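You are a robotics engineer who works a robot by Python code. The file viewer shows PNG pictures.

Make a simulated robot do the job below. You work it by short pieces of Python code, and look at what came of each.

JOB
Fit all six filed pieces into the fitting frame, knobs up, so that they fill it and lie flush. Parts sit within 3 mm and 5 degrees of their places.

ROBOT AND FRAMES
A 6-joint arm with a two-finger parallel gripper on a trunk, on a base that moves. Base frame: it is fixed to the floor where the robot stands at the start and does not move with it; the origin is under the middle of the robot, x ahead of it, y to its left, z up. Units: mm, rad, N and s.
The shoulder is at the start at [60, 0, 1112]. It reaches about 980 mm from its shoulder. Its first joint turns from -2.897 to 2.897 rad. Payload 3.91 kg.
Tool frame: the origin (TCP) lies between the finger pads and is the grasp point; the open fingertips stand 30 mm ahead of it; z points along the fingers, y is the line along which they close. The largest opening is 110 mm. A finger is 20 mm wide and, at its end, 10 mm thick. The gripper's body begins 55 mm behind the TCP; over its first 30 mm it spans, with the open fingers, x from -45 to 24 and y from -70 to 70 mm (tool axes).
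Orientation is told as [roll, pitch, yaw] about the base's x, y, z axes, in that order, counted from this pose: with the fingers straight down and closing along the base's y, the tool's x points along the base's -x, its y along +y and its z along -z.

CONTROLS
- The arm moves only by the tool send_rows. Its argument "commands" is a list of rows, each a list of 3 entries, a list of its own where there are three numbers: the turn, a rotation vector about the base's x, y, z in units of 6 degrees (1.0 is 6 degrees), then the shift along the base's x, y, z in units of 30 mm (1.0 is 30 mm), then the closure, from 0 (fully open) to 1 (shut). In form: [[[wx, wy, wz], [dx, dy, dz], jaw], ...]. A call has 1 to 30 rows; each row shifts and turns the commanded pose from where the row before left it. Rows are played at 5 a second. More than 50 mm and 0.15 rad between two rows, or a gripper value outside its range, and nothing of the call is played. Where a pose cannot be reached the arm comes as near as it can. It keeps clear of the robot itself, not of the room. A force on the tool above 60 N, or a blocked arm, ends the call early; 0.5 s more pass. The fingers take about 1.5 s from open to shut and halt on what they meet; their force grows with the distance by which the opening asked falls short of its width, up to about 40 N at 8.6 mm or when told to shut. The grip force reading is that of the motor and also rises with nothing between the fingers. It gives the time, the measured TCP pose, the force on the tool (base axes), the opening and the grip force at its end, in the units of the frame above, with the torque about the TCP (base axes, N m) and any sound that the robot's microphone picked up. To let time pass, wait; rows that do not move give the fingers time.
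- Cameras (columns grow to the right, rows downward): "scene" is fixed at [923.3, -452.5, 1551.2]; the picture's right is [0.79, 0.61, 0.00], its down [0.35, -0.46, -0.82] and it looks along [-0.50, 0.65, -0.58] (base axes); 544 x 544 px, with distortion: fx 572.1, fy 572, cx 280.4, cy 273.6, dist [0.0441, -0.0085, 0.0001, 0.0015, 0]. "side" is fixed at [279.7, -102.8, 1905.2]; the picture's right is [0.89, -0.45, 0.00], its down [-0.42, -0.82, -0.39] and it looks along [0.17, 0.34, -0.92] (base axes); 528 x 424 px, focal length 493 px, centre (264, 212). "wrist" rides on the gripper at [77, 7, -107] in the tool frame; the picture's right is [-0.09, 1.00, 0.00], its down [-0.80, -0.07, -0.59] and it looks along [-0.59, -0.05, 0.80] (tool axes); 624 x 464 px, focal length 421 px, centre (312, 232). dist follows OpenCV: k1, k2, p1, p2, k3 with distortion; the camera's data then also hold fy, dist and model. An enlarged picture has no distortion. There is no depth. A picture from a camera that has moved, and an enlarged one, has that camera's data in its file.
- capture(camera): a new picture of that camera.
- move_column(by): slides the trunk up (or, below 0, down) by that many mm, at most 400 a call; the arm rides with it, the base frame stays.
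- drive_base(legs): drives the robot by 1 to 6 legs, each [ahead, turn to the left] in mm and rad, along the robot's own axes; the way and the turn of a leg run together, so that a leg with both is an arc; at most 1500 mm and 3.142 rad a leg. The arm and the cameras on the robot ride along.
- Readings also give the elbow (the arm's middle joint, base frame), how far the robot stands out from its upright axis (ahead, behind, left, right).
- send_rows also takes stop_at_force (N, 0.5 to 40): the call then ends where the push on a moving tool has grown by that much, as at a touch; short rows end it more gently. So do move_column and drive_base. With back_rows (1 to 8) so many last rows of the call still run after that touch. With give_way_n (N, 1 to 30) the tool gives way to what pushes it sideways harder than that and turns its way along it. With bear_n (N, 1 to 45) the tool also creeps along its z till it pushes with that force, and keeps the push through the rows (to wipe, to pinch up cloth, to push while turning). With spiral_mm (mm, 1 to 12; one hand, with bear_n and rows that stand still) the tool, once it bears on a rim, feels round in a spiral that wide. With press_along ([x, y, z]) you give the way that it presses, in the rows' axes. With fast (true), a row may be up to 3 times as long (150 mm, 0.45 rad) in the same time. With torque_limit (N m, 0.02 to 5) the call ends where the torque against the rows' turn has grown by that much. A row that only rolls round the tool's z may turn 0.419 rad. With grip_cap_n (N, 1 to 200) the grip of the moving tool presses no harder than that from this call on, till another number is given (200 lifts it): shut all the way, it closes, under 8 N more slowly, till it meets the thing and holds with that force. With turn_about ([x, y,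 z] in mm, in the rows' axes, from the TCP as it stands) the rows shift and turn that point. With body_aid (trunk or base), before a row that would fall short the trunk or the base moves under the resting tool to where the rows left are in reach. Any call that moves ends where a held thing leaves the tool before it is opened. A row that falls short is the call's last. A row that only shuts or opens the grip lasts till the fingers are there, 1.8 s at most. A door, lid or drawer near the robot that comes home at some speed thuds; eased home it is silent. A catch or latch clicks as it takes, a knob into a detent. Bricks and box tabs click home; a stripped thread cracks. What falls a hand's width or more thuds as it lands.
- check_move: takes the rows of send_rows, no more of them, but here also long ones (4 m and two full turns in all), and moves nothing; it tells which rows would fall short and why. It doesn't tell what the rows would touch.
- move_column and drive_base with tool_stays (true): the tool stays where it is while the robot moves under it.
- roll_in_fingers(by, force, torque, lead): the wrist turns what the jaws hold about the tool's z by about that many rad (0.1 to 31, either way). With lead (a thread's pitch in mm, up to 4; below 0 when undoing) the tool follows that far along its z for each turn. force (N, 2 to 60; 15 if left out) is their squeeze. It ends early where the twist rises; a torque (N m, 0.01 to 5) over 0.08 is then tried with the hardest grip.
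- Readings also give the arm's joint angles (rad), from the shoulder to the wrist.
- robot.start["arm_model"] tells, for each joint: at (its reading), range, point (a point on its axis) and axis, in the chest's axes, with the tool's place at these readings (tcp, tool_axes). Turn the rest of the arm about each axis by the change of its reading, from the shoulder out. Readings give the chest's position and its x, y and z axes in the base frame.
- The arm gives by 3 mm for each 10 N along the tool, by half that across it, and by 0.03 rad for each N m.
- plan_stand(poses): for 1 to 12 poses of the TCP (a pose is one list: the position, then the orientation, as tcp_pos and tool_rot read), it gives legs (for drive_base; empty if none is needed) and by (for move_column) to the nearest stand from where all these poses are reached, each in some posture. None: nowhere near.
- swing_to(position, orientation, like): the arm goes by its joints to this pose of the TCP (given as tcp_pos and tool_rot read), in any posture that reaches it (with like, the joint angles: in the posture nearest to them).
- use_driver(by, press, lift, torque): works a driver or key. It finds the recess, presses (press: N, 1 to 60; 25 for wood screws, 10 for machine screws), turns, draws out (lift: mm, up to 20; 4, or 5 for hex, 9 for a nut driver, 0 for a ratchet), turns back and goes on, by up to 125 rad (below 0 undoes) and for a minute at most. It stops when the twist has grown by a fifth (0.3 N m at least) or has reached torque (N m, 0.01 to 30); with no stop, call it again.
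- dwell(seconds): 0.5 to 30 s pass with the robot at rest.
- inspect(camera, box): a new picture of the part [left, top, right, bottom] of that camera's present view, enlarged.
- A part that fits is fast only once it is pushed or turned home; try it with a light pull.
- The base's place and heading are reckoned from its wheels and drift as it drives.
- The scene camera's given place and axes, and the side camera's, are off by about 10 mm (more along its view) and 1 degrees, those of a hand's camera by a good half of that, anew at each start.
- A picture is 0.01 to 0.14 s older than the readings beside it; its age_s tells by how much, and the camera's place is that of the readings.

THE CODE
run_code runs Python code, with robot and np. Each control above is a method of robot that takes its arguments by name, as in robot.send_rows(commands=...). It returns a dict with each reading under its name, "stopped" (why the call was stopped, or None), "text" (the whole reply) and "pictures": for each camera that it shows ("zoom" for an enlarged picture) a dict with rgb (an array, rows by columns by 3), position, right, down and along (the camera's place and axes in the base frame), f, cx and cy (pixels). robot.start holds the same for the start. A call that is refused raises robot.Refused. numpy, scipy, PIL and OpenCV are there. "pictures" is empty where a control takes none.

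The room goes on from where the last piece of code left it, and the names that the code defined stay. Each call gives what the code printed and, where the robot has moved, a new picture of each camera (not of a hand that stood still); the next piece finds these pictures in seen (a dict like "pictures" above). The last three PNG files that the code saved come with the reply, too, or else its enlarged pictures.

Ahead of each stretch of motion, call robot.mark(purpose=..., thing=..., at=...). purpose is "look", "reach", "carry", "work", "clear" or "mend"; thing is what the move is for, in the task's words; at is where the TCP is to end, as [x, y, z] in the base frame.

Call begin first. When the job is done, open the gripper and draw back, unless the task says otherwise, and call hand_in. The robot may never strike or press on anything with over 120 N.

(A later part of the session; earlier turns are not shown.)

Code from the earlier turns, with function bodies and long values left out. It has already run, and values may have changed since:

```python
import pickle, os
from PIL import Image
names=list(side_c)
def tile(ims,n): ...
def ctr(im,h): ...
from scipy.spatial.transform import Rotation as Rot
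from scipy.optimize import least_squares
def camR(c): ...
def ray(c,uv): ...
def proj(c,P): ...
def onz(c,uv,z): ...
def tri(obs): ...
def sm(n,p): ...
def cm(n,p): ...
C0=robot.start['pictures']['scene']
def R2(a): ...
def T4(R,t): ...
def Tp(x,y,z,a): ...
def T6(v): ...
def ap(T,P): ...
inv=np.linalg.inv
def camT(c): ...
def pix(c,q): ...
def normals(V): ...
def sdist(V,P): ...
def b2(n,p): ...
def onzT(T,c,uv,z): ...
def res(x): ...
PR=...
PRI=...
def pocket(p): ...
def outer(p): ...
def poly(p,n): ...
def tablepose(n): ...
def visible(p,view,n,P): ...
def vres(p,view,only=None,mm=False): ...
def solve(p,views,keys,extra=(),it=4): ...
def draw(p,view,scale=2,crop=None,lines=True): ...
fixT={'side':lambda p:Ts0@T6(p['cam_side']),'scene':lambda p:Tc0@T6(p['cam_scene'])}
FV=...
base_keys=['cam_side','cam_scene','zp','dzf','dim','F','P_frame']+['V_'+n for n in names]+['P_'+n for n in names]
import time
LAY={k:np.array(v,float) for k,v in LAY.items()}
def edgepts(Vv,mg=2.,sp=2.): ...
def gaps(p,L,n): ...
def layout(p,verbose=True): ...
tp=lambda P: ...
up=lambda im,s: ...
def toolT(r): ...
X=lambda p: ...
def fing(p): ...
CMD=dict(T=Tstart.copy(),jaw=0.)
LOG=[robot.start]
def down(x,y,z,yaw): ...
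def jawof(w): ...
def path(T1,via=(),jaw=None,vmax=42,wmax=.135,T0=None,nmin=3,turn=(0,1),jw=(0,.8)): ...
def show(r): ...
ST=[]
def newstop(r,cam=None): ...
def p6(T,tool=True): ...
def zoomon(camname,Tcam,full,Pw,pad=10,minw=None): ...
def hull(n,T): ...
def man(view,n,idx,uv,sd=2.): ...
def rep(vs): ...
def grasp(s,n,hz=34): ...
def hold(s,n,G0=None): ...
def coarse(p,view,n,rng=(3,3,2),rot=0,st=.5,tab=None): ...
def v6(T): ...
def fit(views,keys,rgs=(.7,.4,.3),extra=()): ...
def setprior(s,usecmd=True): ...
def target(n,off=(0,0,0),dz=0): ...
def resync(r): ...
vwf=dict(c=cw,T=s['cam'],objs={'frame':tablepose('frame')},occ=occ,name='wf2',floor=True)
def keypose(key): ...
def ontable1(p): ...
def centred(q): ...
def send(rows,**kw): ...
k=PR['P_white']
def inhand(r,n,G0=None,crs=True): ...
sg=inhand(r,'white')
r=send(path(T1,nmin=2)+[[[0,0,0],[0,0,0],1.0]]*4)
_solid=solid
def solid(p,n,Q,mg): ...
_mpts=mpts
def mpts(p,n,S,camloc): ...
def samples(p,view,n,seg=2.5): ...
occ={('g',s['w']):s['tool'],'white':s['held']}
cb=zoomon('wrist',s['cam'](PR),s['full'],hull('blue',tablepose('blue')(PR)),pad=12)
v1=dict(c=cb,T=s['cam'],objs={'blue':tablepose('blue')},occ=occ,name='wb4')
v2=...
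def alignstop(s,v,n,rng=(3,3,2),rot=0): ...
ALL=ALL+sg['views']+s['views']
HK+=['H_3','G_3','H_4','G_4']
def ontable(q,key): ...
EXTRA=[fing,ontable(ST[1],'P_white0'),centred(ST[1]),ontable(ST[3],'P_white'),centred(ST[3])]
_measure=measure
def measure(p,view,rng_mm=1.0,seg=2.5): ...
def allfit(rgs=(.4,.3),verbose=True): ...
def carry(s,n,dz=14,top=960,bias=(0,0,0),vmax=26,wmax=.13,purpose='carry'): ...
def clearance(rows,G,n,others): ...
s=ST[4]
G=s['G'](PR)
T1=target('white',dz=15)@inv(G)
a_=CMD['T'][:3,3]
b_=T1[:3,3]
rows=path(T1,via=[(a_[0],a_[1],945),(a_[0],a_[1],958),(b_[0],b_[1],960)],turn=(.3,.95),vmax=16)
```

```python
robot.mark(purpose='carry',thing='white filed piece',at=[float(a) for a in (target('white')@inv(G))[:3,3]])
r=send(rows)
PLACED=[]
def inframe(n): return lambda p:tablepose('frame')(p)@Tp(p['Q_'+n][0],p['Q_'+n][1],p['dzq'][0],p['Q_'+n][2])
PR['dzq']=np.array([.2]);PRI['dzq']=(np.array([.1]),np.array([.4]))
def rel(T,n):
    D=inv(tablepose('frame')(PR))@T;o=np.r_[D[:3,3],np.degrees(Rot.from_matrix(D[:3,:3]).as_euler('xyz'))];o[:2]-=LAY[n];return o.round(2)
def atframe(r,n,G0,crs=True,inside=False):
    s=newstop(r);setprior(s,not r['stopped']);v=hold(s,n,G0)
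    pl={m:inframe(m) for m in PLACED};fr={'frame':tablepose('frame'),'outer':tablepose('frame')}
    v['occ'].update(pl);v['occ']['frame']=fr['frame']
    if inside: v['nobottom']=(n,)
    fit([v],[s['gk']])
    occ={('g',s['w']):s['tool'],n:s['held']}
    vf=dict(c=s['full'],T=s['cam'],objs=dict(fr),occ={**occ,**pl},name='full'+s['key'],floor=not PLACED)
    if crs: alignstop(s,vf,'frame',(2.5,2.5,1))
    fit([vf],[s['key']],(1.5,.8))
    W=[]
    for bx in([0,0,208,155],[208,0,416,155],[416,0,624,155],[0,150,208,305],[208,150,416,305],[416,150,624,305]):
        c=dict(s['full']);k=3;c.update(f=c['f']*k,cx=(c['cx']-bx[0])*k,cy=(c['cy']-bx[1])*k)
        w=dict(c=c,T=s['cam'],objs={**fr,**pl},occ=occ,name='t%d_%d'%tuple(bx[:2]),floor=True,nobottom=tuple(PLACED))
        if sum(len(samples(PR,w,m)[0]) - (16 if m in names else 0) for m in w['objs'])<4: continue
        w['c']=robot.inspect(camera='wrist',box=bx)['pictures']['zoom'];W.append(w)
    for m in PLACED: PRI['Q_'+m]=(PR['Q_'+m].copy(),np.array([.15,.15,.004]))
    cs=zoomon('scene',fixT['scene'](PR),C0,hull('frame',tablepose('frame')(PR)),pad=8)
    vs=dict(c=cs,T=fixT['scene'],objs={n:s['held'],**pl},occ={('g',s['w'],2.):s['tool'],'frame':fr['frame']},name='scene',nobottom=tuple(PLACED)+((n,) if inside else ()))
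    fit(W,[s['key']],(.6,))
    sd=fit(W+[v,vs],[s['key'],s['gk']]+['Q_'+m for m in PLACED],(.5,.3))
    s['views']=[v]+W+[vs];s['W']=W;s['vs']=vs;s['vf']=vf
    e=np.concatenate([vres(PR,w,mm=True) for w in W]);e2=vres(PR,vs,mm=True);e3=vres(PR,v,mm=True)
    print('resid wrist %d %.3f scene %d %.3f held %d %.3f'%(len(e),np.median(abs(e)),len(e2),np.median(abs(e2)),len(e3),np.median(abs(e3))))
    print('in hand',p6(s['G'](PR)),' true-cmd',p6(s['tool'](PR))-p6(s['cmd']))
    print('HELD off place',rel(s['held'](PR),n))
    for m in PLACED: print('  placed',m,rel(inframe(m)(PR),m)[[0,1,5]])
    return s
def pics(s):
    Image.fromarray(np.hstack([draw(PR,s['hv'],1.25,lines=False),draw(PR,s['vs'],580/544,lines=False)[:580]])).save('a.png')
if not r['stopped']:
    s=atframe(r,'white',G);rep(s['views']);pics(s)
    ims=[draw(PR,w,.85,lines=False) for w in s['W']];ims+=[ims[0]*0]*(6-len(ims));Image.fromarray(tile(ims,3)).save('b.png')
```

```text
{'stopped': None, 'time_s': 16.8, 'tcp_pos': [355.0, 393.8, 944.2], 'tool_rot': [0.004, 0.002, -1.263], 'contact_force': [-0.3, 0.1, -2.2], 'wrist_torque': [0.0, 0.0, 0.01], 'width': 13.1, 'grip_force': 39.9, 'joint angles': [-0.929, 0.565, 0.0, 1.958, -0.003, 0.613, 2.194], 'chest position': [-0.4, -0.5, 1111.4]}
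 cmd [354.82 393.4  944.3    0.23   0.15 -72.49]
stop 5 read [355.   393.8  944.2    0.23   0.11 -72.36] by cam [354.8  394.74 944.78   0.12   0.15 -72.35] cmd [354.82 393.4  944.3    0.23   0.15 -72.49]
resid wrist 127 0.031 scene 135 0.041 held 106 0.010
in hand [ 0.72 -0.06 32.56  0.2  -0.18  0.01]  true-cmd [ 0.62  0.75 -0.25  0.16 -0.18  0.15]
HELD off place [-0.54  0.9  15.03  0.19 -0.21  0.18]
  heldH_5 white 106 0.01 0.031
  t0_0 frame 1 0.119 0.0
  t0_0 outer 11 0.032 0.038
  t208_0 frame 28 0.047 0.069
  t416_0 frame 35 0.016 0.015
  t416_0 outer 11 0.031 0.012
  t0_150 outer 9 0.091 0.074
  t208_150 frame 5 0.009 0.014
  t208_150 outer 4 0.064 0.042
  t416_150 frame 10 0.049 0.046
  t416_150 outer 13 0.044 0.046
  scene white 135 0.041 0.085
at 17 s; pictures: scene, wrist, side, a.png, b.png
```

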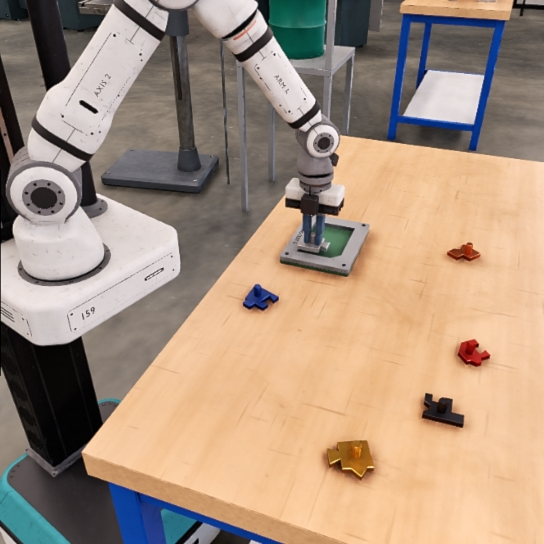

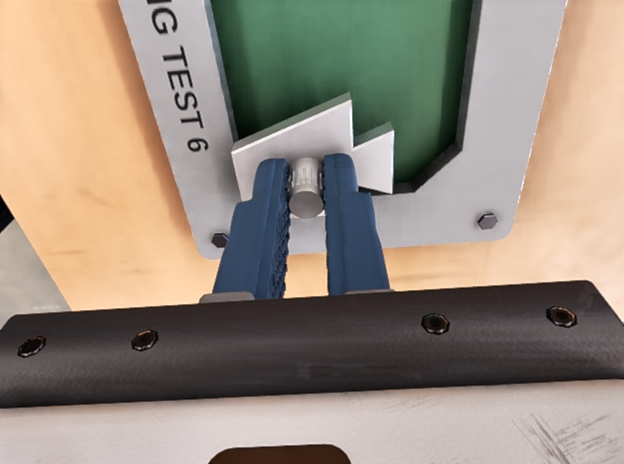

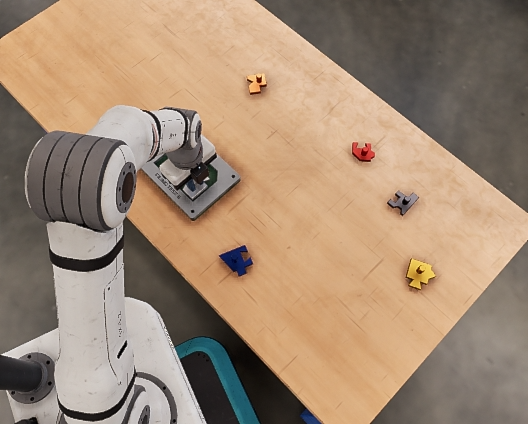

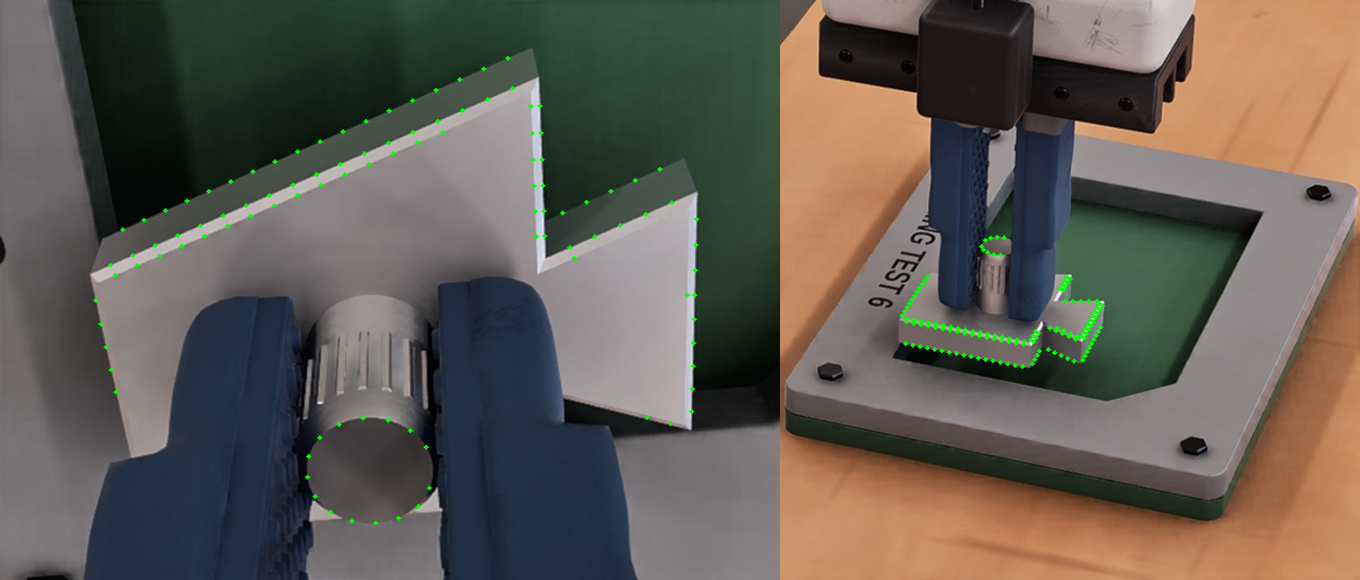

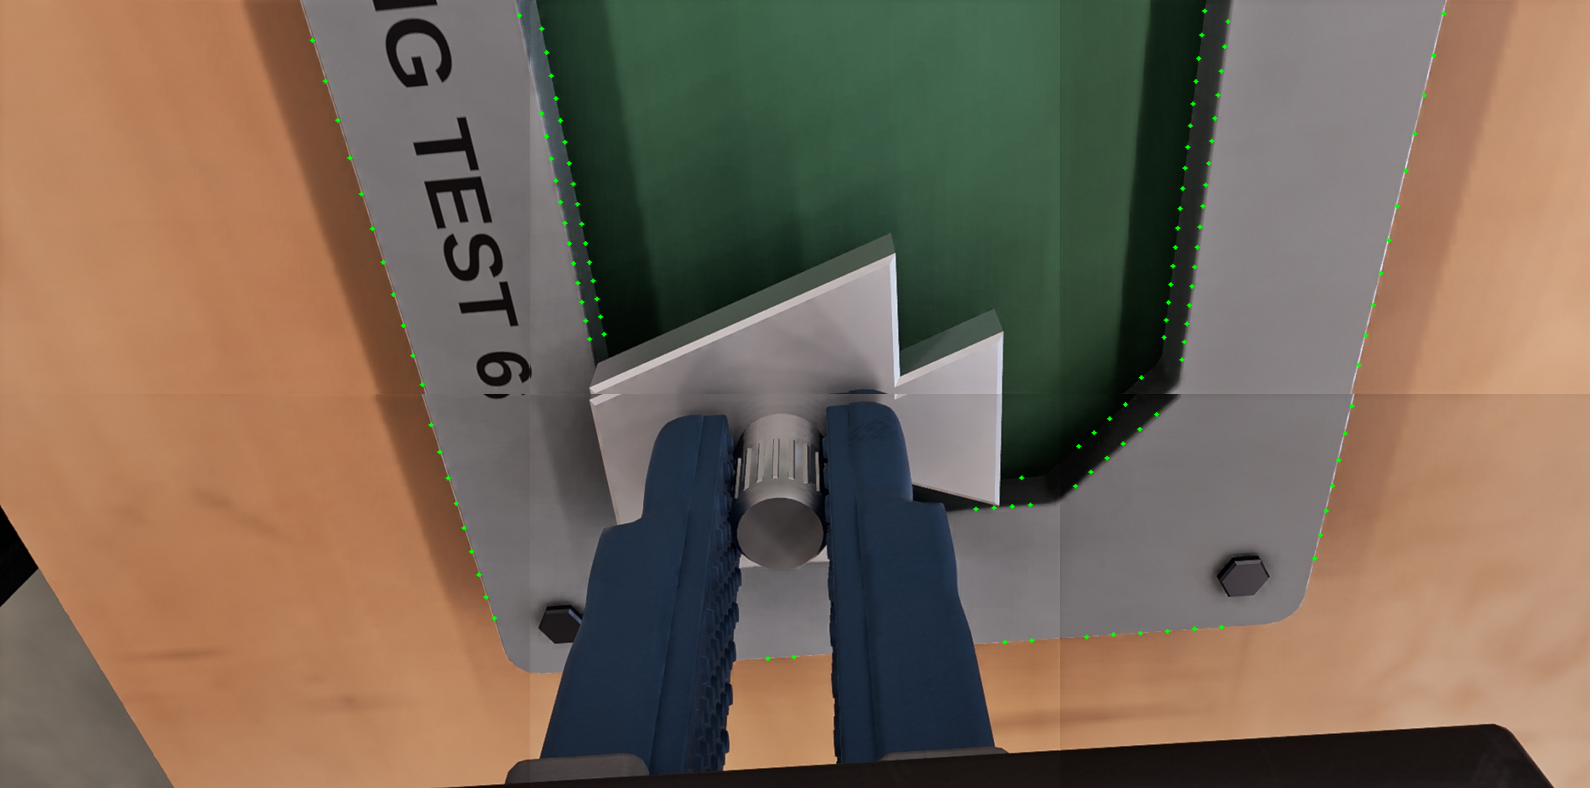

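```python
ALL=ALL+s['views'];HK+=[s['key'],s['gk']]
allfit((.5,.4,.3))
print('in hand',[p6(q['G'](PR)) for q in ST[3:]]);print('HELD off place',rel(s['held'](PR),'white'));rep(s['views'])
for q in ST: print(q['key'],'true-cmd',p6(q['tool'](PR))-p6(q['cmd']))
AM=robot.start['arm_model'];JI=[0,1,3,4,5,6];CH=dict(T=T4(np.eye(3),[-.5,-.55,1111.45]))
def fk(q):
    T=T4(np.array(AM['tool_axes']).T,AM['tcp'])
    for k in range(5,-1,-1):
        j=JI[k];ax=np.array(AM['axis'][j]);ax/=np.linalg.norm(ax);pt=np.array(AM['point'][j]);R=Rot.from_rotvec(ax*(q[k]-AM['at'][j])).as_matrix()
        T=T4(R,pt-R@pt)@T
    return CH['T']@T
def ik(T,q0): return least_squares(lambda q:v6(inv(T)@fk(q))*[1,1,1,300,300,300],q0).x
qof=lambda r:np.array(r['joint angles'])[JI]
def jrep(L):
    for q in L:
        qr=qof(q['r']);qc=ik(q['cmd'],qr);qt=ik(q['tool'](PR),qr)
        print(q['key'],'qc',qc.round(4),'read-cmd',((qr-qc)*1e3).round(1),'true-cmd',((qt-qc)*1e3).round(1))
jrep(ST)
pickle.dump(PR,open('PR.pkl','wb'))
```

```text
cam_side [-4.352 -0.34  -2.274 -0.003  0.002  0.003] [0.791 0.502 1.426 0.    0.001 0.001]
cam_scene [ -8.549  11.68  -12.648   0.007   0.003  -0.008] [1.254 0.438 1.469 0.    0.001 0.001]
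zp [888.778] [0.434]
dzf [7.776] [0.045]
dim [ 9.223  0.843 21.956  5.796  7.     8.991] [0.018 0.004 0.035 0.01  0.5   0.048]
F [69.032 46.021 18.366 99.983 74.954] [0.098 0.064 0.054 0.137 0.103]
P_frame [357.486 445.482  -1.265] [0.426 0.381 0.001]
rf [0.972] [0.07]
cam_wrist [ 2.118  0.233 -4.434 -0.003 -0.003  0.   ] [0.263 0.288 0.445 0.001 0.002 0.002]
gap frame, pieces [0.342 0.298] rms 0.04955504472459184
orange [-47.064  28.677] [0.38 0.32 0.28 0.31 0.29 0.29 0.24 0.36 0.28] turn 34.9 [617.569 597.091]
red [42.428 29.855] [0.24 0.15 0.31 0.12 0.25 0.33 0.29 0.27 0.34 0.33 0.26 0.41 0.37] turn 139.7 [743.436 299.933]
black [-1.121 29.815] [0.29 0.31 0.28 0.32 0.33 0.34 0.27 0.29 0.33 0.27 0.38 0.26 0.27 0.27] turn 87.7 [761.02  150.799]
yellow [-47.085 -22.907] [0.37 0.28 0.36 0.24 0.28 0.33 0.33 0.34 0.33 0.35 0.33] turn 65.2 [700.643   2.748]
white [ 48.139 -18.363] [0.36 0.33 0.31 0.26 0.13 0.31 0.16 0.24] turn -41.4 [384.716 311.655]
blue [  8.066 -21.706] [0.32 0.35 0.33 0.34 0.32 0.33 0.28 0.27 0.26 0.38 0.27 0.31] turn 111.5 [360.571 202.823]
fit s 8.256794929504395
in hand [array([ 0.67, -0.05, 32.75,  0.18, -0.19, -0.01]), array([ 0.68, -0.05, 32.75,  0.18, -0.18, -0.  ]), array([ 0.75, -0.05, 32.57,  0.14, -0.17, -0.02])]
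HELD off place [-0.52  0.92 15.05  0.2  -0.14  0.18]
  heldH_5 white 106 0.007 0.024
  t0_0 frame 1 0.115 0.0
  t0_0 outer 11 0.026 0.032
  t208_0 frame 28 0.039 0.064
  t416_0 frame 35 0.016 0.016
  t416_0 outer 11 0.016 0.01
  t0_150 outer 9 0.063 0.074
  t208_150 frame 5 0.025 0.008
  t208_150 outer 4 0.044 0.038
  t416_150 frame 10 0.042 0.044
  t416_150 outer 13 0.037 0.038
  scene white 133 0.035 0.085
H_0 true-cmd [-0.3   0.36 -1.1  -0.03  0.26  0.1 ]
H_1 true-cmd [-0.52  0.19 -0.18 -0.12 -0.04  0.04]
H_2 true-cmd [-0.03 -0.12 -0.13 -0.14 -0.04  0.04]
H_3 true-cmd [ 0.19 -0.33  0.46  0.18  0.18 -0.1 ]
H_4 true-cmd [-0.14 -0.19 -0.54  0.08  0.2  -0.14]
H_5 true-cmd [ 0.45  0.65 -0.13  0.1  -0.12  0.15]
H_0 qc [-0.199  0.38   2.167 -0.     0.595 -0.848] read-cmd [-2.7  2.5  1.  -4.9 -0.2  7.1] true-cmd [-2.8  2.8 -0.3 -6.6  0.1  6.5]
H_1 qc [-0.22   0.5    2.185 -0.     0.457 -0.828] read-cmd [-2.2 -0.7  2.2  0.  -5.2  1.6] true-cmd [-1.2 -0.9  2.8 -2.1 -4.   2.4]
H_2 qc [-0.848  0.467  2.012  0.     0.67   1.444] read-cmd [-0.2 -0.9  3.7 -0.2 -2.6  0.6] true-cmd [-0.3  0.9 -1.1 -1.5  2.5  0.9]
H_3 qc [-0.764  0.549  2.095  0.     0.498  1.305] read-cmd [ 2.9 -4.1  6.5  6.9 -4.1 -5.6] true-cmd [ 2.6 -1.8  1.7  8.2 -2.2 -8. ]
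H_4 qc [-0.762  0.538  2.095  0.     0.509  1.303] read-cmd [ 0.8  0.4  4.6  7.  -5.7 -5.6] true-cmd [ 1.8  0.7  1.1  7.8 -2.2 -6.2]
H_5 qc [-0.928  0.566  1.958 -0.     0.613  2.193] read-cmd [-1.4 -0.7 -0.3 -2.7 -0.1  1.2] true-cmd [-1.2  1.5 -2.4 -4.7  0.6  2.4]
at 17 s; pictures: none, as the robot has not moved
```

```python
def nudge(s,n,dz,off=(0,0,0),tilt=0.,nrows=4,lat=(0,1),gain=1.):
    # rows that take the held piece from its measured pose to its place at height dz
    Hh=s['held'](PR);Tg=target(n,(off[0],off[1],np.radians(off[2])),dz);Tt=s['tool'](PR)
    rv=Rot.from_matrix(Tg[:3,:3]@Hh[:3,:3].T).as_rotvec()*[tilt,tilt,gain]
    pb=ap(Hh,[0,0,-7])[0];d=ap(Tg,[0,0,-7])[0]-pb;d[:2]*=gain;d-=np.cross(rv,pb-Tt[:3,3])
    t=np.arange(nrows+1)/nrows;e=np.diff(np.clip((t-lat[0])/(lat[1]-lat[0]),0,1));print('shift',d,'turn',np.degrees(rv))
    return [[(rv*e[i]/np.radians(6)).tolist(),[d[0]*e[i]/30,d[1]*e[i]/30,d[2]/nrows/30],CMD['jaw']] for i in range(nrows)]
G=s['G'](PR)
r=send(nudge(s,'white',2.5,nrows=5),stop_at_force=6)
s=atframe(r,'white',G,inside=True);jrep([s]);pics(s)
```

```text
shift [ -0.753  -0.768 -12.552] turn [ 0.     0.    -0.182]
{'stopped': None, 'time_s': 18.1, 'tcp_pos': [354.1, 392.3, 931.1], 'tool_rot': [0.009, 0.003, -1.269], 'contact_force': [0.4, 1.2, -0.9], 'wrist_torque': [0.06, -0.02, 0.05], 'width': 13.1, 'grip_force': 40.1, 'joint angles': [-0.93, 0.586, 0.0, 1.969, -0.003, 0.579, 2.201], 'chest position': [-0.4, -0.3, 1111.4]}
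 cmd [354.06 392.63 931.74   0.23   0.15 -72.67]
stop 6 read [354.1  392.3  931.1    0.52   0.17 -72.71] by cam [353.79 393.36 931.05   0.33   0.16 -72.73] cmd [354.06 392.63 931.74   0.23   0.15 -72.67]
resid wrist 128 0.022 scene 99 0.019 held 83 0.009
in hand [ 0.68 -0.04 32.78  0.11 -0.09 -0.02]  true-cmd [ 0.15  0.05  0.07  0.14  0.04 -0.02]
HELD off place [ 0.45 -0.46  2.48  0.26  0.1  -0.18]
H_6 qc [-0.928  0.588  1.964 -0.     0.584  2.196] read-cmd [-2.1 -2.2  4.5 -2.6 -5.3  4.7] true-cmd [-0.2 -0.7  1.3 -1.6 -3.   1.9]
at 18 s; pictures: scene, wrist, side, a.png
```

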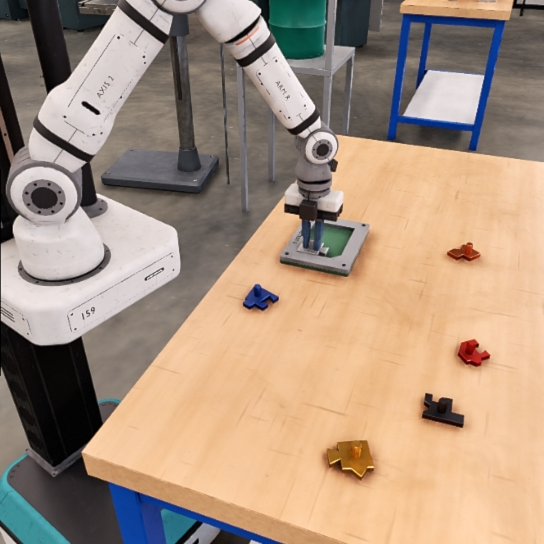

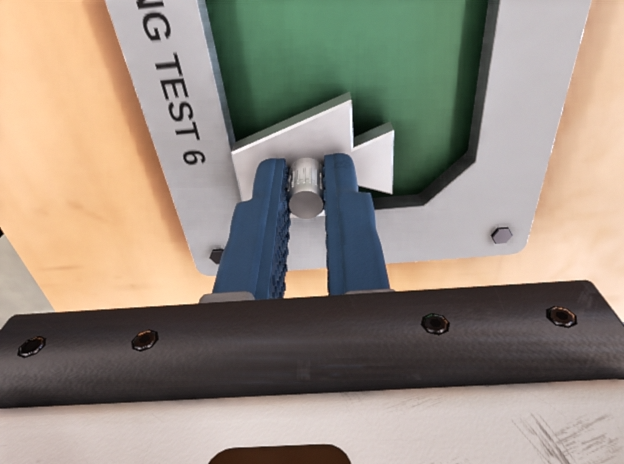

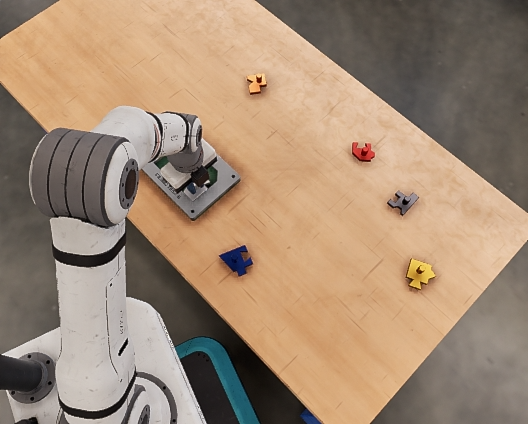

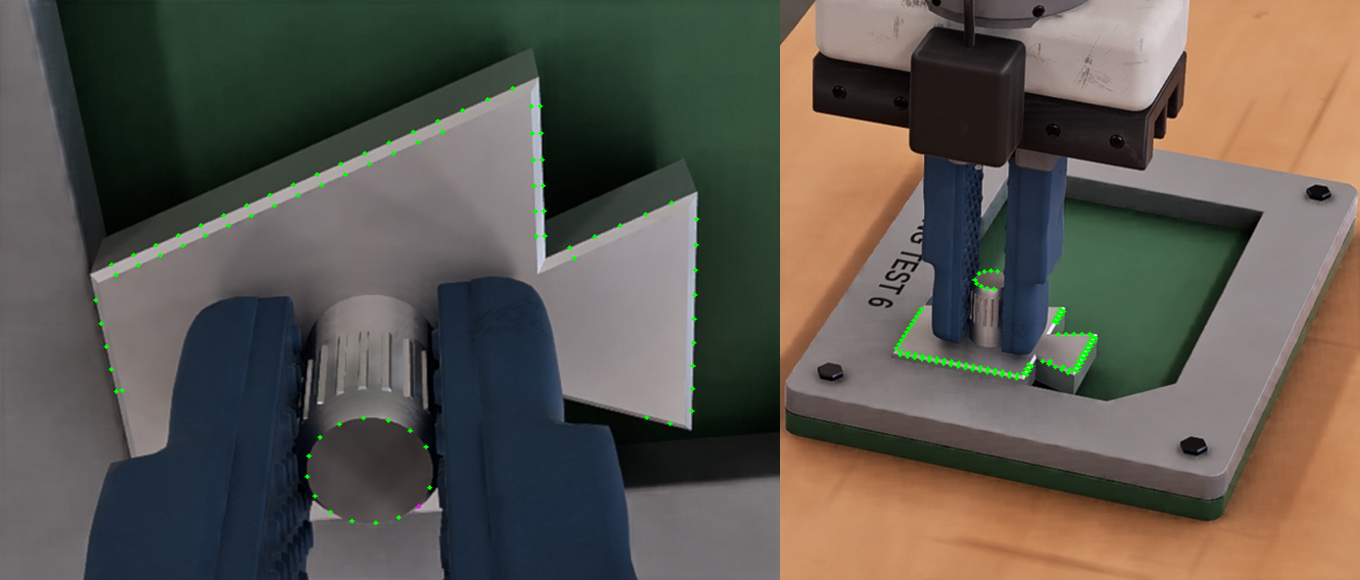

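```python
still=lambda n:[[[0,0,0],[0,0,0],CMD['jaw']]]*n
r=send(nudge(s,'white',-1.0,off=(.1,-.1,0),nrows=3)+still(2),stop_at_force=12)
s=atframe(r,'white',G,inside=True);jrep([s]);pics(s)
```

```text
shift [ 0.216  0.419 -3.477] turn [-0.     0.     0.177]
{'stopped': None, 'time_s': 19.3, 'tcp_pos': [353.1, 392.3, 929.6], 'tool_rot': [0.003, 0.003, -1.267], 'contact_force': [-0.8, 2.3, 3.0], 'mean force': [-2.38, 1.91, 2.47], 'wrist_torque': [-0.03, 0.12, 0.02], 'width': 13.1, 'grip_force': 40.1, 'joint angles': [-0.929, 0.593, 0.0, 1.965, 0.002, 0.579, 2.194], 'chest position': [-0.8, -0.4, 1111.5]}
 cmd [354.28 393.05 928.27   0.23   0.15 -72.5 ]
stop 7 read [353.1  392.3  929.6    0.17   0.17 -72.59] by cam [353.66 393.63 928.5    0.14   0.21 -72.77] cmd [354.28 393.05 928.27   0.23   0.15 -72.5 ]
resid wrist 136 0.025 scene 62 0.044 held 86 0.010
in hand [ 0.68 -0.05 32.76  0.14 -0.09 -0.01]  true-cmd [ 0.19 -0.33  1.28 -0.08  0.07 -0.16]
HELD off place [ 0.47 -0.34  0.24  0.01  0.13 -0.15]
H_7 qc [-0.928  0.596  1.964 -0.     0.578  2.193] read-cmd [-1.  -2.7  1.5  2.4  1.2  0.6] true-cmd [ 1.5 -2.6  0.   3.3  3.  -1.3]
at 19 s; pictures: scene, wrist, side, a.png
```

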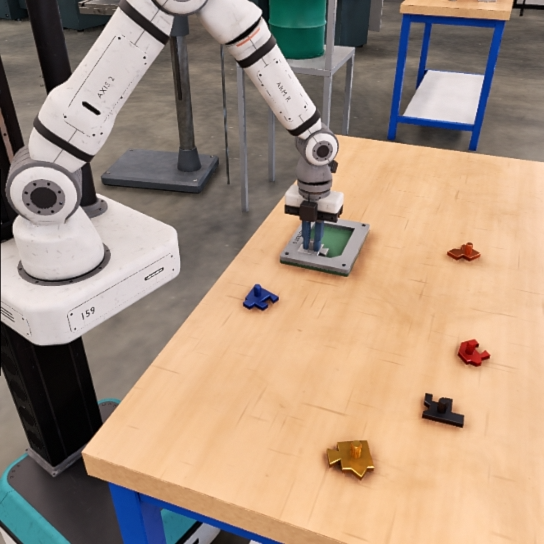

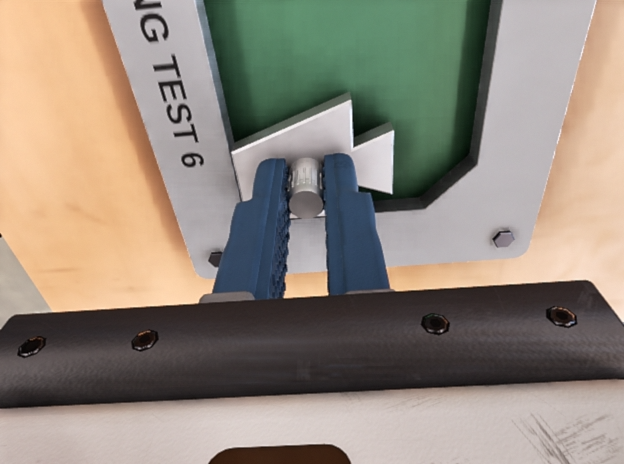

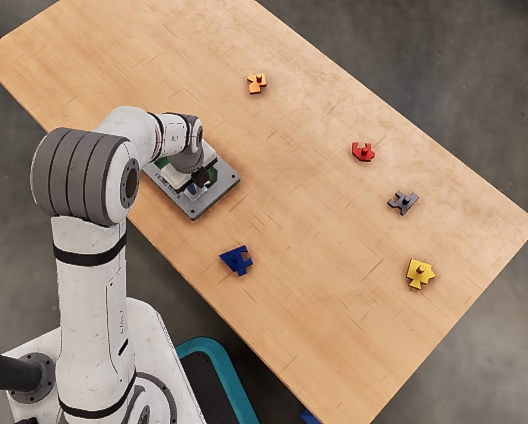

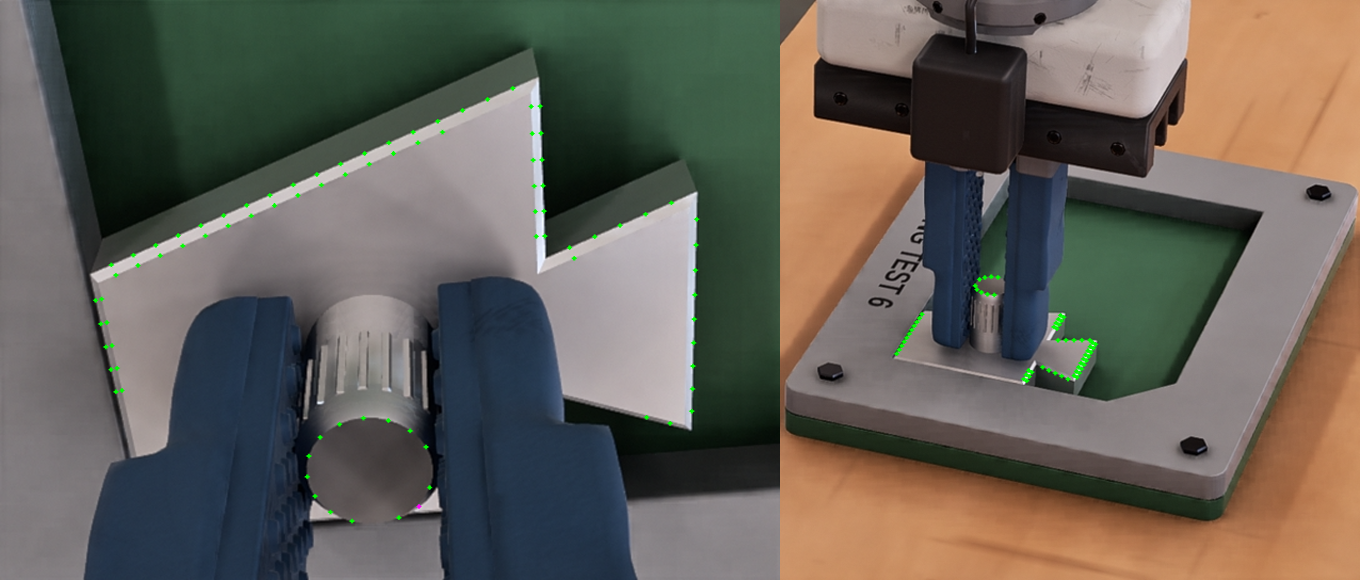

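```python
def placed(s,n):
    D=inv(tablepose('frame')(PR))@s['held'](PR);PR['Q_'+n]=np.array([D[0,3],D[1,3],np.arctan2(D[1,0],D[0,0])])
    if n not in PLACED: PLACED.append(n)
def release(n,w=26):
    a=CMD['T'][:3,3]
    robot.mark(purpose='clear',thing=n+' filed piece',at=[float(a[0]),float(a[1]),float(a[2])])
    return send([[[0,0,0],[0,0,0],jawof(w)]])
def reachrows(n,yaw,hz,top=985,w=30,vmax=36):
    k=PR['P_'+n];T1=down(k[0],k[1],PR['zp'][0]+hz,np.radians(yaw))
    robot.mark(purpose='reach',thing=n+' filed piece',at=[float(k[0]),float(k[1]),float(PR['zp'][0]+32.5)])
    a=CMD['T'][:3,3];b=T1[:3,3];u=(b-a)*[1,1,0];L=np.linalg.norm(u);u/=L;e=min(70,L/3)
    A=np.r_[a[:2],top];B=np.r_[b[:2],top]
    via=[np.r_[a[:2],950],A,A+u*e,B-u*e,B]+([np.r_[b[:2],942]] if b[2]<935 else [])
    rows=path(T1,via=via,turn=(.2,.9),vmax=vmax,jaw=jawof(w),jw=(.3,.5))
    ck=robot.check_move(commands=rows)['text'];print(len(rows),ck);assert 'every row' in ck
    return rows
def trace(rows): return CMD['T'][:3,3]+np.cumsum([np.array(x[1])*30 for x in rows],0)
placed(s,'white');SW=s
r=release('white')
rows=reachrows('blue',-72,32.3,vmax=28);print(trace(rows).round(0).tolist())
r=send(rows+[[[0,0,0],[0,0,0],rows[-1][2]],[[0,0,0],[0,0,0],1.0]])
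sg=inhand(r,'blue');Image.fromarray(draw(PR,sg['hv'],1.3)).save('a.png')
```

```text
{'stopped': None, 'time_s': 20.5, 'tcp_pos': [353.3, 392.4, 929.4], 'tool_rot': [0.003, 0.001, -1.267], 'contact_force': [-1.2, 0.6, 0.3], 'mean force': [0.0, -0.09, -0.28], 'wrist_torque': [-0.01, 0.02, 0.01], 'width': 25.8, 'grip_force': 0.1, 'joint angles': [-0.929, 0.593, 0.0, 1.965, 0.002, 0.581, 2.194], 'chest position': [-0.5, -0.5, 1111.5]}
 cmd [354.28 393.05 928.27   0.23   0.15 -72.5 ]
18 every row is in reach
[[354.0, 393.0, 930.0], [354.0, 393.0, 936.0], [354.0, 393.0, 945.0], [354.0, 393.0, 958.0], [354.0, 391.0, 975.0], [355.0, 373.0, 984.0], [356.0, 349.0, 985.0], [357.0, 322.0, 985.0], [358.0, 295.0, 985.0], [358.0, 268.0, 985.0], [359.0, 241.0, 985.0], [360.0, 217.0, 983.0], [361.0, 203.0, 968.0], [361.0, 203.0, 951.0], [361.0, 203.0, 938.0], [361.0, 203.0, 929.0], [361.0, 203.0, 923.0], [361.0, 203.0, 921.0]]
{'stopped': None, 'time_s': 25.1, 'tcp_pos': [360.1, 202.2, 918.9], 'tool_rot': [0.001, -0.001, -1.255], 'contact_force': [0.3, -0.5, 0.2], 'mean force': [0.13, -0.01, -0.07], 'wrist_torque': [0.02, -0.01, -0.01], 'width': 13.1, 'grip_force': 39.6, 'joint angles': [-0.595, 0.428, 0.0, 2.367, -0.003, 0.349, 1.854], 'chest position': [-0.5, -0.5, 1111.4]}
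 cmd [360.57 202.82 921.08   0.     0.   -72.  ]
stop 8 read [360.1  202.2  918.9    0.06  -0.06 -71.91] by cam [359.5  203.15 918.93  -0.08  -0.02 -71.93] cmd [360.57 202.82 921.08   0.     0.   -72.  ]
in hand [ -0.08  -0.06  31.88   0.03  -0.02 111.85]
  heldH_8 blue 123 0.017 0.03
at 25 s; pictures: scene, wrist, side, a.png
```

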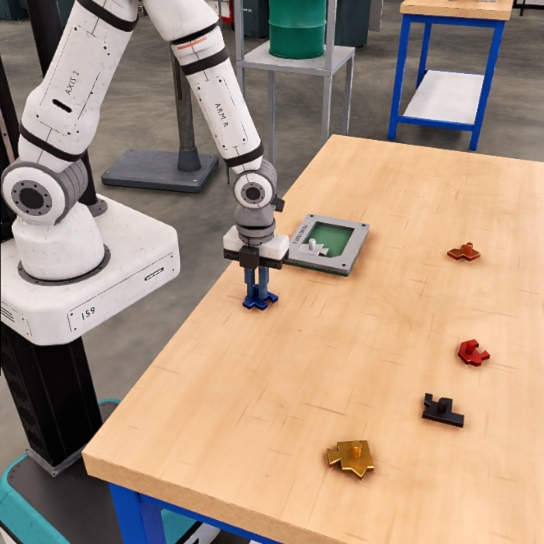

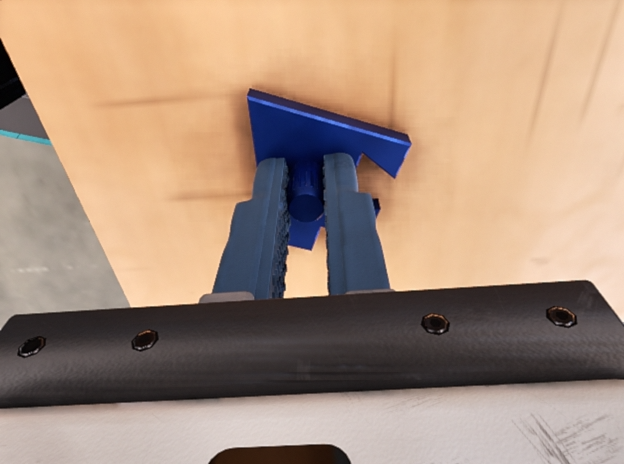

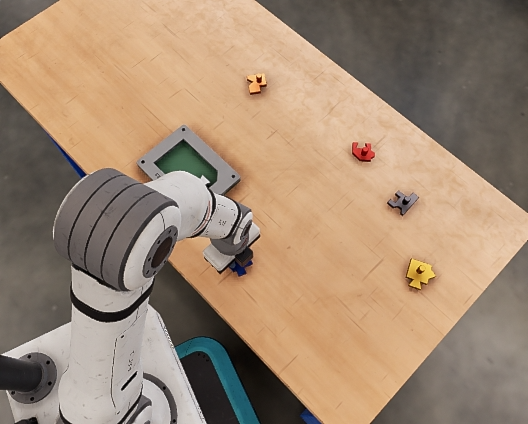

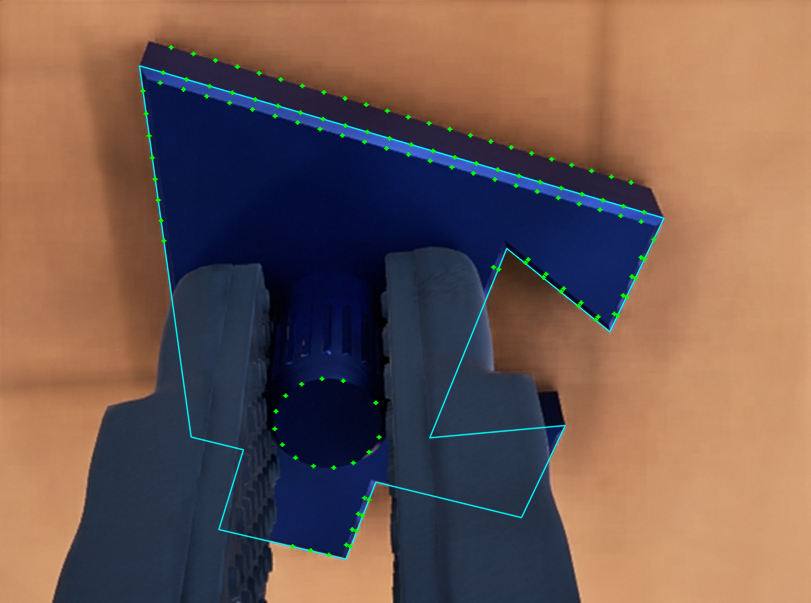

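```python
def carryrows(s,n,dz=12.5,top=976,off=(0,0,0),vmax=30,wmax=.14,bias=(0,0,0)):
    G=s['G'](PR);o=(off[0],off[1],np.radians(off[2]));T1=target(n,o,dz+3)@inv(G);Te=target(n)@inv(G)
    robot.mark(purpose='carry',thing=n+' filed piece',at=[float(a) for a in Te[:3,3]])
    T1[:3,3]+=bias
    a=CMD['T'][:3,3];b=T1[:3,3];u=(b-a)*[1,1,0];L=np.linalg.norm(u);u/=L;e=min(45,L/3)
    A=np.r_[a[:2],top-18];B=np.r_[b[:2],top]
    rows=path(T1,via=[A,A+u*e,B-u*(e+70),B-u*e,B],turn=(.08,.85),vmax=vmax,wmax=wmax)
    rows+=[[[0,0,0],[0,0,-1.8/30],CMD['jaw']],[[0,0,0],[0,0,-1.2/30],CMD['jaw']]]
    oth={'outer':tablepose('frame')(PR)};oth.update({m:(inframe(m) if m in PLACED else tablepose(m))(PR) for m in names if m!=n})
    cl=clearance(rows,G,n,oth);print(len(rows),cl);assert min(cl[:-6])>6 and len(rows)<=30
    ck=robot.check_move(commands=rows)['text'];print(ck);assert 'every row' in ck
    return rows
G=sg['G'](PR)
r=send(carryrows(sg,'blue'))
if not r['stopped']:
    s=atframe(r,'blue',G);jrep([s]);pics(s)
    ims=[draw(PR,w,.85,lines=False) for w in s['W']];ims+=[ims[0]*0]*(6-len(ims));Image.fromarray(tile(ims,3)).save('b.png')
```

```text
24 [100.6, 100.6, 100.8, 101.7, 103.1, 95.4, 76.2, 56.4, 38.9, 31.7, 32.1, 21.0, 15.4, 15.4, 15.4, 15.3, 13.7, 12.4, 12.5, 10.2, 6.6, 5.3, 3.5, 2.4]
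every row is in reach
{'stopped': None, 'time_s': 30.3, 'tcp_pos': [339.1, 431.9, 940.8], 'tool_rot': [-0.002, 0.001, 0.685], 'contact_force': [0.1, -0.1, -2.6], 'wrist_torque': [0.0, 0.02, -0.03], 'width': 13.1, 'grip_force': 39.8, 'joint angles': [-0.997, 0.611, 0.0, 1.883, -0.003, 0.649, 0.316], 'chest position': [-0.4, -0.4, 1111.4]}
 cmd [339.1  431.24 940.93   0.01  -0.04  39.35]
stop 9 read [339.1  431.9  940.8   -0.11   0.06  39.25] by cam [339.58 430.92 939.88  -0.15  -0.05  39.14] cmd [339.1  431.24 940.93   0.01  -0.04  39.35]
resid wrist 263 0.033 scene 195 0.038 held 122 0.020
in hand [  0.02  -0.02  31.7    0.04   0.07 111.82]  true-cmd [ 0.16 -1.06  0.06 -0.24  0.11 -0.21]
HELD off place [ 1.21 -0.28 12.74 -0.02 -0.17 -0.17]
  placed white [ 0.43 -0.34 -0.06]
H_9 qc [-0.996  0.611  1.881 -0.     0.649  0.309] read-cmd [-0.9  0.4  1.9 -2.9 -0.3  6.8] true-cmd [ 0.1 -0.4  0.6 -5.5  2.8  7.9]
at 30 s; pictures: scene, wrist, side, a.png, b.png
```

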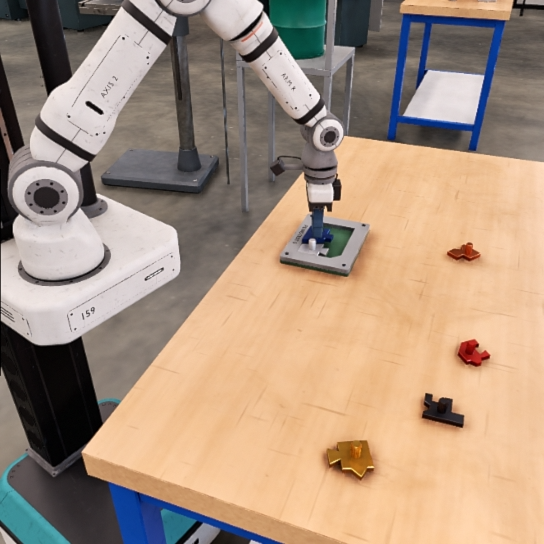

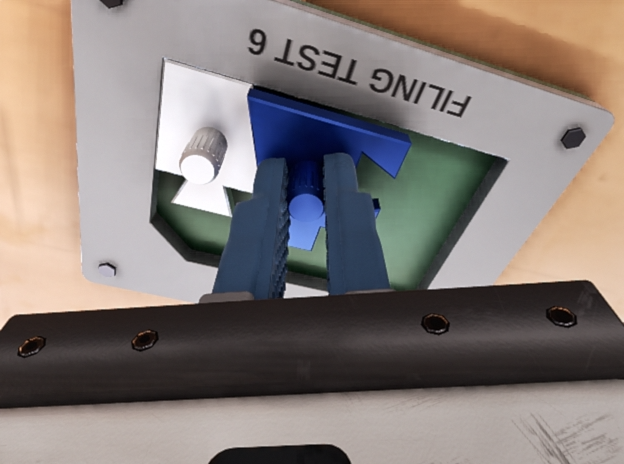

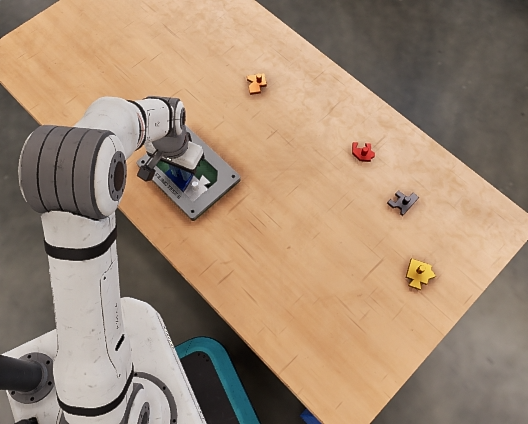

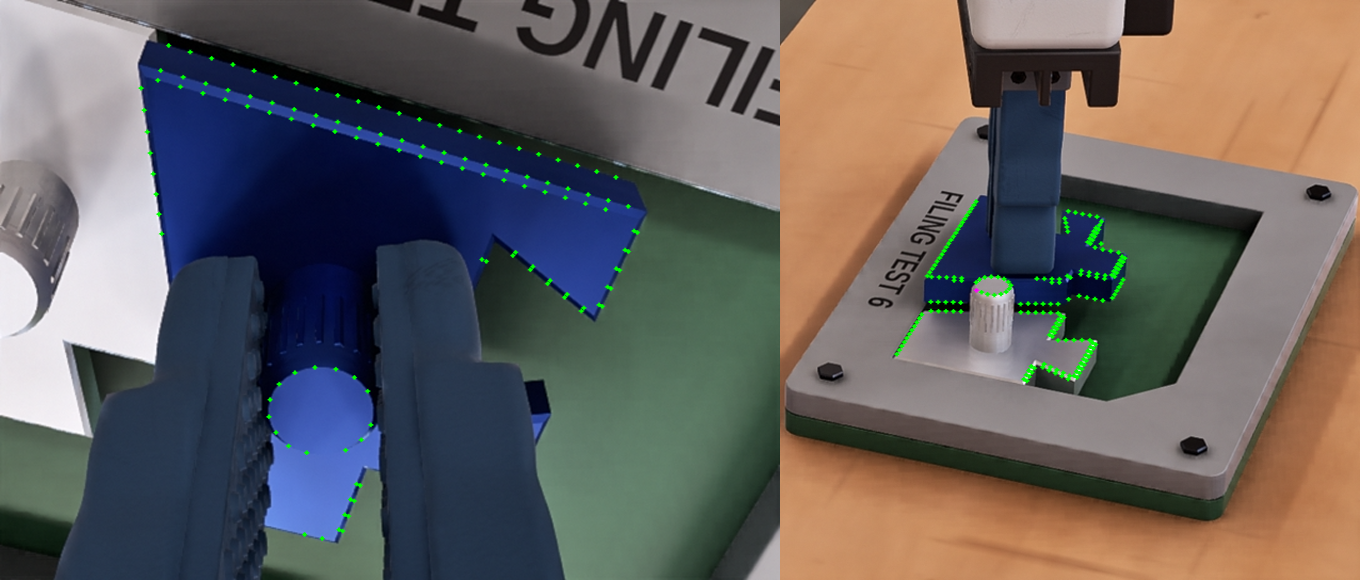

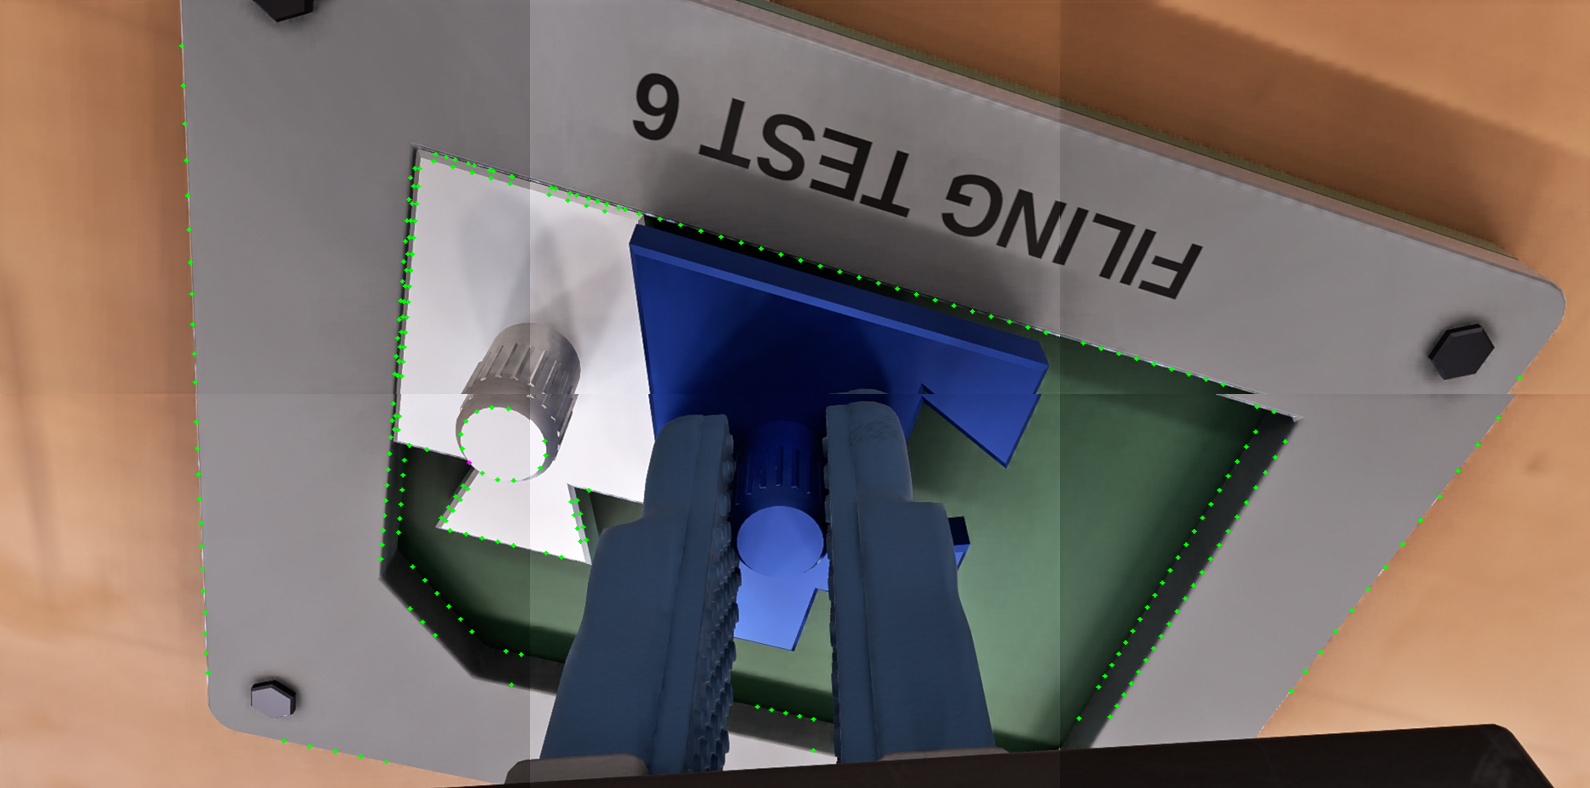

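```python
def freezeQ(s):
    # give this stop's pictures their own copy of the placed poses, for the overall fit
    ks=[]
    for m in PLACED:
        k='Q%s_%s'%(s['key'],m);PR[k]=PR['Q_'+m].copy();PRI[k]=(PR[k].copy(),np.array([.3,.3,.01]));ks.append(k)
        f=(lambda k:lambda p:tablepose('frame')(p)@Tp(p[k][0],p[k][1],p['dzq'][0],p[k][2]))(k)
        for v in s['views']:
            for d in(v['objs'],v.get('occ',{})):
                if m in d: d[m]=f
    return ks
base_keys.append('dzq')
ALL=ALL+sg['views']+s['views'];HK+=[sg['key'],sg['gk'],s['key'],s['gk']]+freezeQ(s);EXTRA+=[ontable(sg,'P_blue'),centred(sg)]
allfit((.4,.3));PR['Q_white']=PR['QH_9_white'].copy()
print('HELD',rel(s['held'](PR),'blue'),rel(inframe('white')(PR),'white'),PR['dzq'])
G=s['G'](PR)
r=send(nudge(s,'blue',10.4,off=(.1,.05,0),nrows=2),stop_at_force=6)
s=atframe(r,'blue',G);jrep([s])
```

```text
cam_side [-4.372 -0.572 -3.114 -0.003  0.001  0.004] [0.702 0.481 1.263 0.    0.001 0.001]
cam_scene [ -8.65   11.754 -13.314   0.007   0.003  -0.008] [1.139 0.417 1.326 0.    0.001 0.001]
zp [888.662] [0.416]
dzf [7.81] [0.042]
dim [ 9.237  0.843 21.971  5.804  7.     8.974] [0.017 0.004 0.031 0.009 0.5   0.04 ]
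F [ 69.114  46.047  18.42  100.072  75.02 ] [0.085 0.056 0.047 0.12  0.092]
P_frame [357.352 445.837  -1.266] [0.351 0.315 0.001]
rf [1.015] [0.062]
cam_wrist [ 2.26   0.219 -4.749 -0.003 -0.004  0.   ] [0.223 0.264 0.407 0.001 0.001 0.001]
gap frame, pieces [0.333 0.307] rms 0.05319289435492824
orange [-47.122  28.718] [0.39 0.31 0.29 0.31 0.31 0.29 0.25 0.37 0.28] turn 34.9 [617.677 597.54 ]
red [42.464 29.886] [0.24 0.18 0.31 0.1  0.26 0.34 0.29 0.28 0.33 0.34 0.25 0.39 0.4 ] turn 139.7 [743.61  300.088]
black [-1.146 29.841] [0.31 0.31 0.29 0.3  0.34 0.34 0.28 0.29 0.34 0.28 0.38 0.27 0.3  0.27] turn 87.7 [761.205 150.832]
yellow [-47.15  -22.928] [0.37 0.28 0.37 0.26 0.28 0.35 0.32 0.35 0.33 0.36 0.31] turn 65.2 [700.756   2.663]
white [ 48.19  -18.378] [0.37 0.29 0.34 0.27 0.1  0.31 0.19 0.24] turn -41.3 [384.598 311.906]
blue [  8.046 -21.759] [0.31 0.36 0.33 0.35 0.32 0.35 0.28 0.3  0.27 0.38 0.27 0.34] turn 111.5 [360.423 202.994]
fit s 9.712647199630737
HELD [ 1.23 -0.28 12.76 -0.04 -0.12 -0.15] [ 0.43 -0.32  0.2   0.    0.   -0.09] [0.199]
shift [-0.027  1.195 -2.356] turn [ 0.   -0.    0.15]
{'stopped': None, 'time_s': 31.0, 'tcp_pos': [339.7, 432.1, 938.3], 'tool_rot': [-0.002, 0.002, 0.693], 'contact_force': [0.2, -0.2, -1.0], 'wrist_torque': [-0.01, 0.0, -0.05], 'width': 13.1, 'grip_force': 40.1, 'joint angles': [-0.997, 0.616, 0.0, 1.878, -0.003, 0.648, 0.305], 'chest position': [-0.3, -0.3, 1111.4]}
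 cmd [339.07 432.44 938.58   0.01  -0.04  39.5 ]
stop 10 read [339.7  432.1  938.3   -0.11   0.11  39.71] by cam [339.86 431.58 938.61  -0.27   0.01  39.77] cmd [339.07 432.44 938.58   0.01  -0.04  39.5 ]
resid wrist 260 0.023 scene 186 0.036 held 123 0.012
in hand [  0.19  -0.    31.65   0.16   0.05 111.84]  true-cmd [ 1.11 -1.16 -0.03 -0.19  0.15  0.2 ]
HELD off place [ 0.87  0.81 10.42 -0.2  -0.16  0.38]
  placed white [ 0.46 -0.33 -0.08]
H_10 qc [-0.997  0.617  1.878 -0.     0.646  0.308] read-cmd [ 0.4 -0.6 -0.2 -2.9  1.8 -2.9] true-cmd [ 2.1  0.6 -1.2 -3.8  4.  -2.6]
at 31 s; pictures: scene, wrist, side, 131_zoom.png, 132_zoom.png, 133_zoom.png
```

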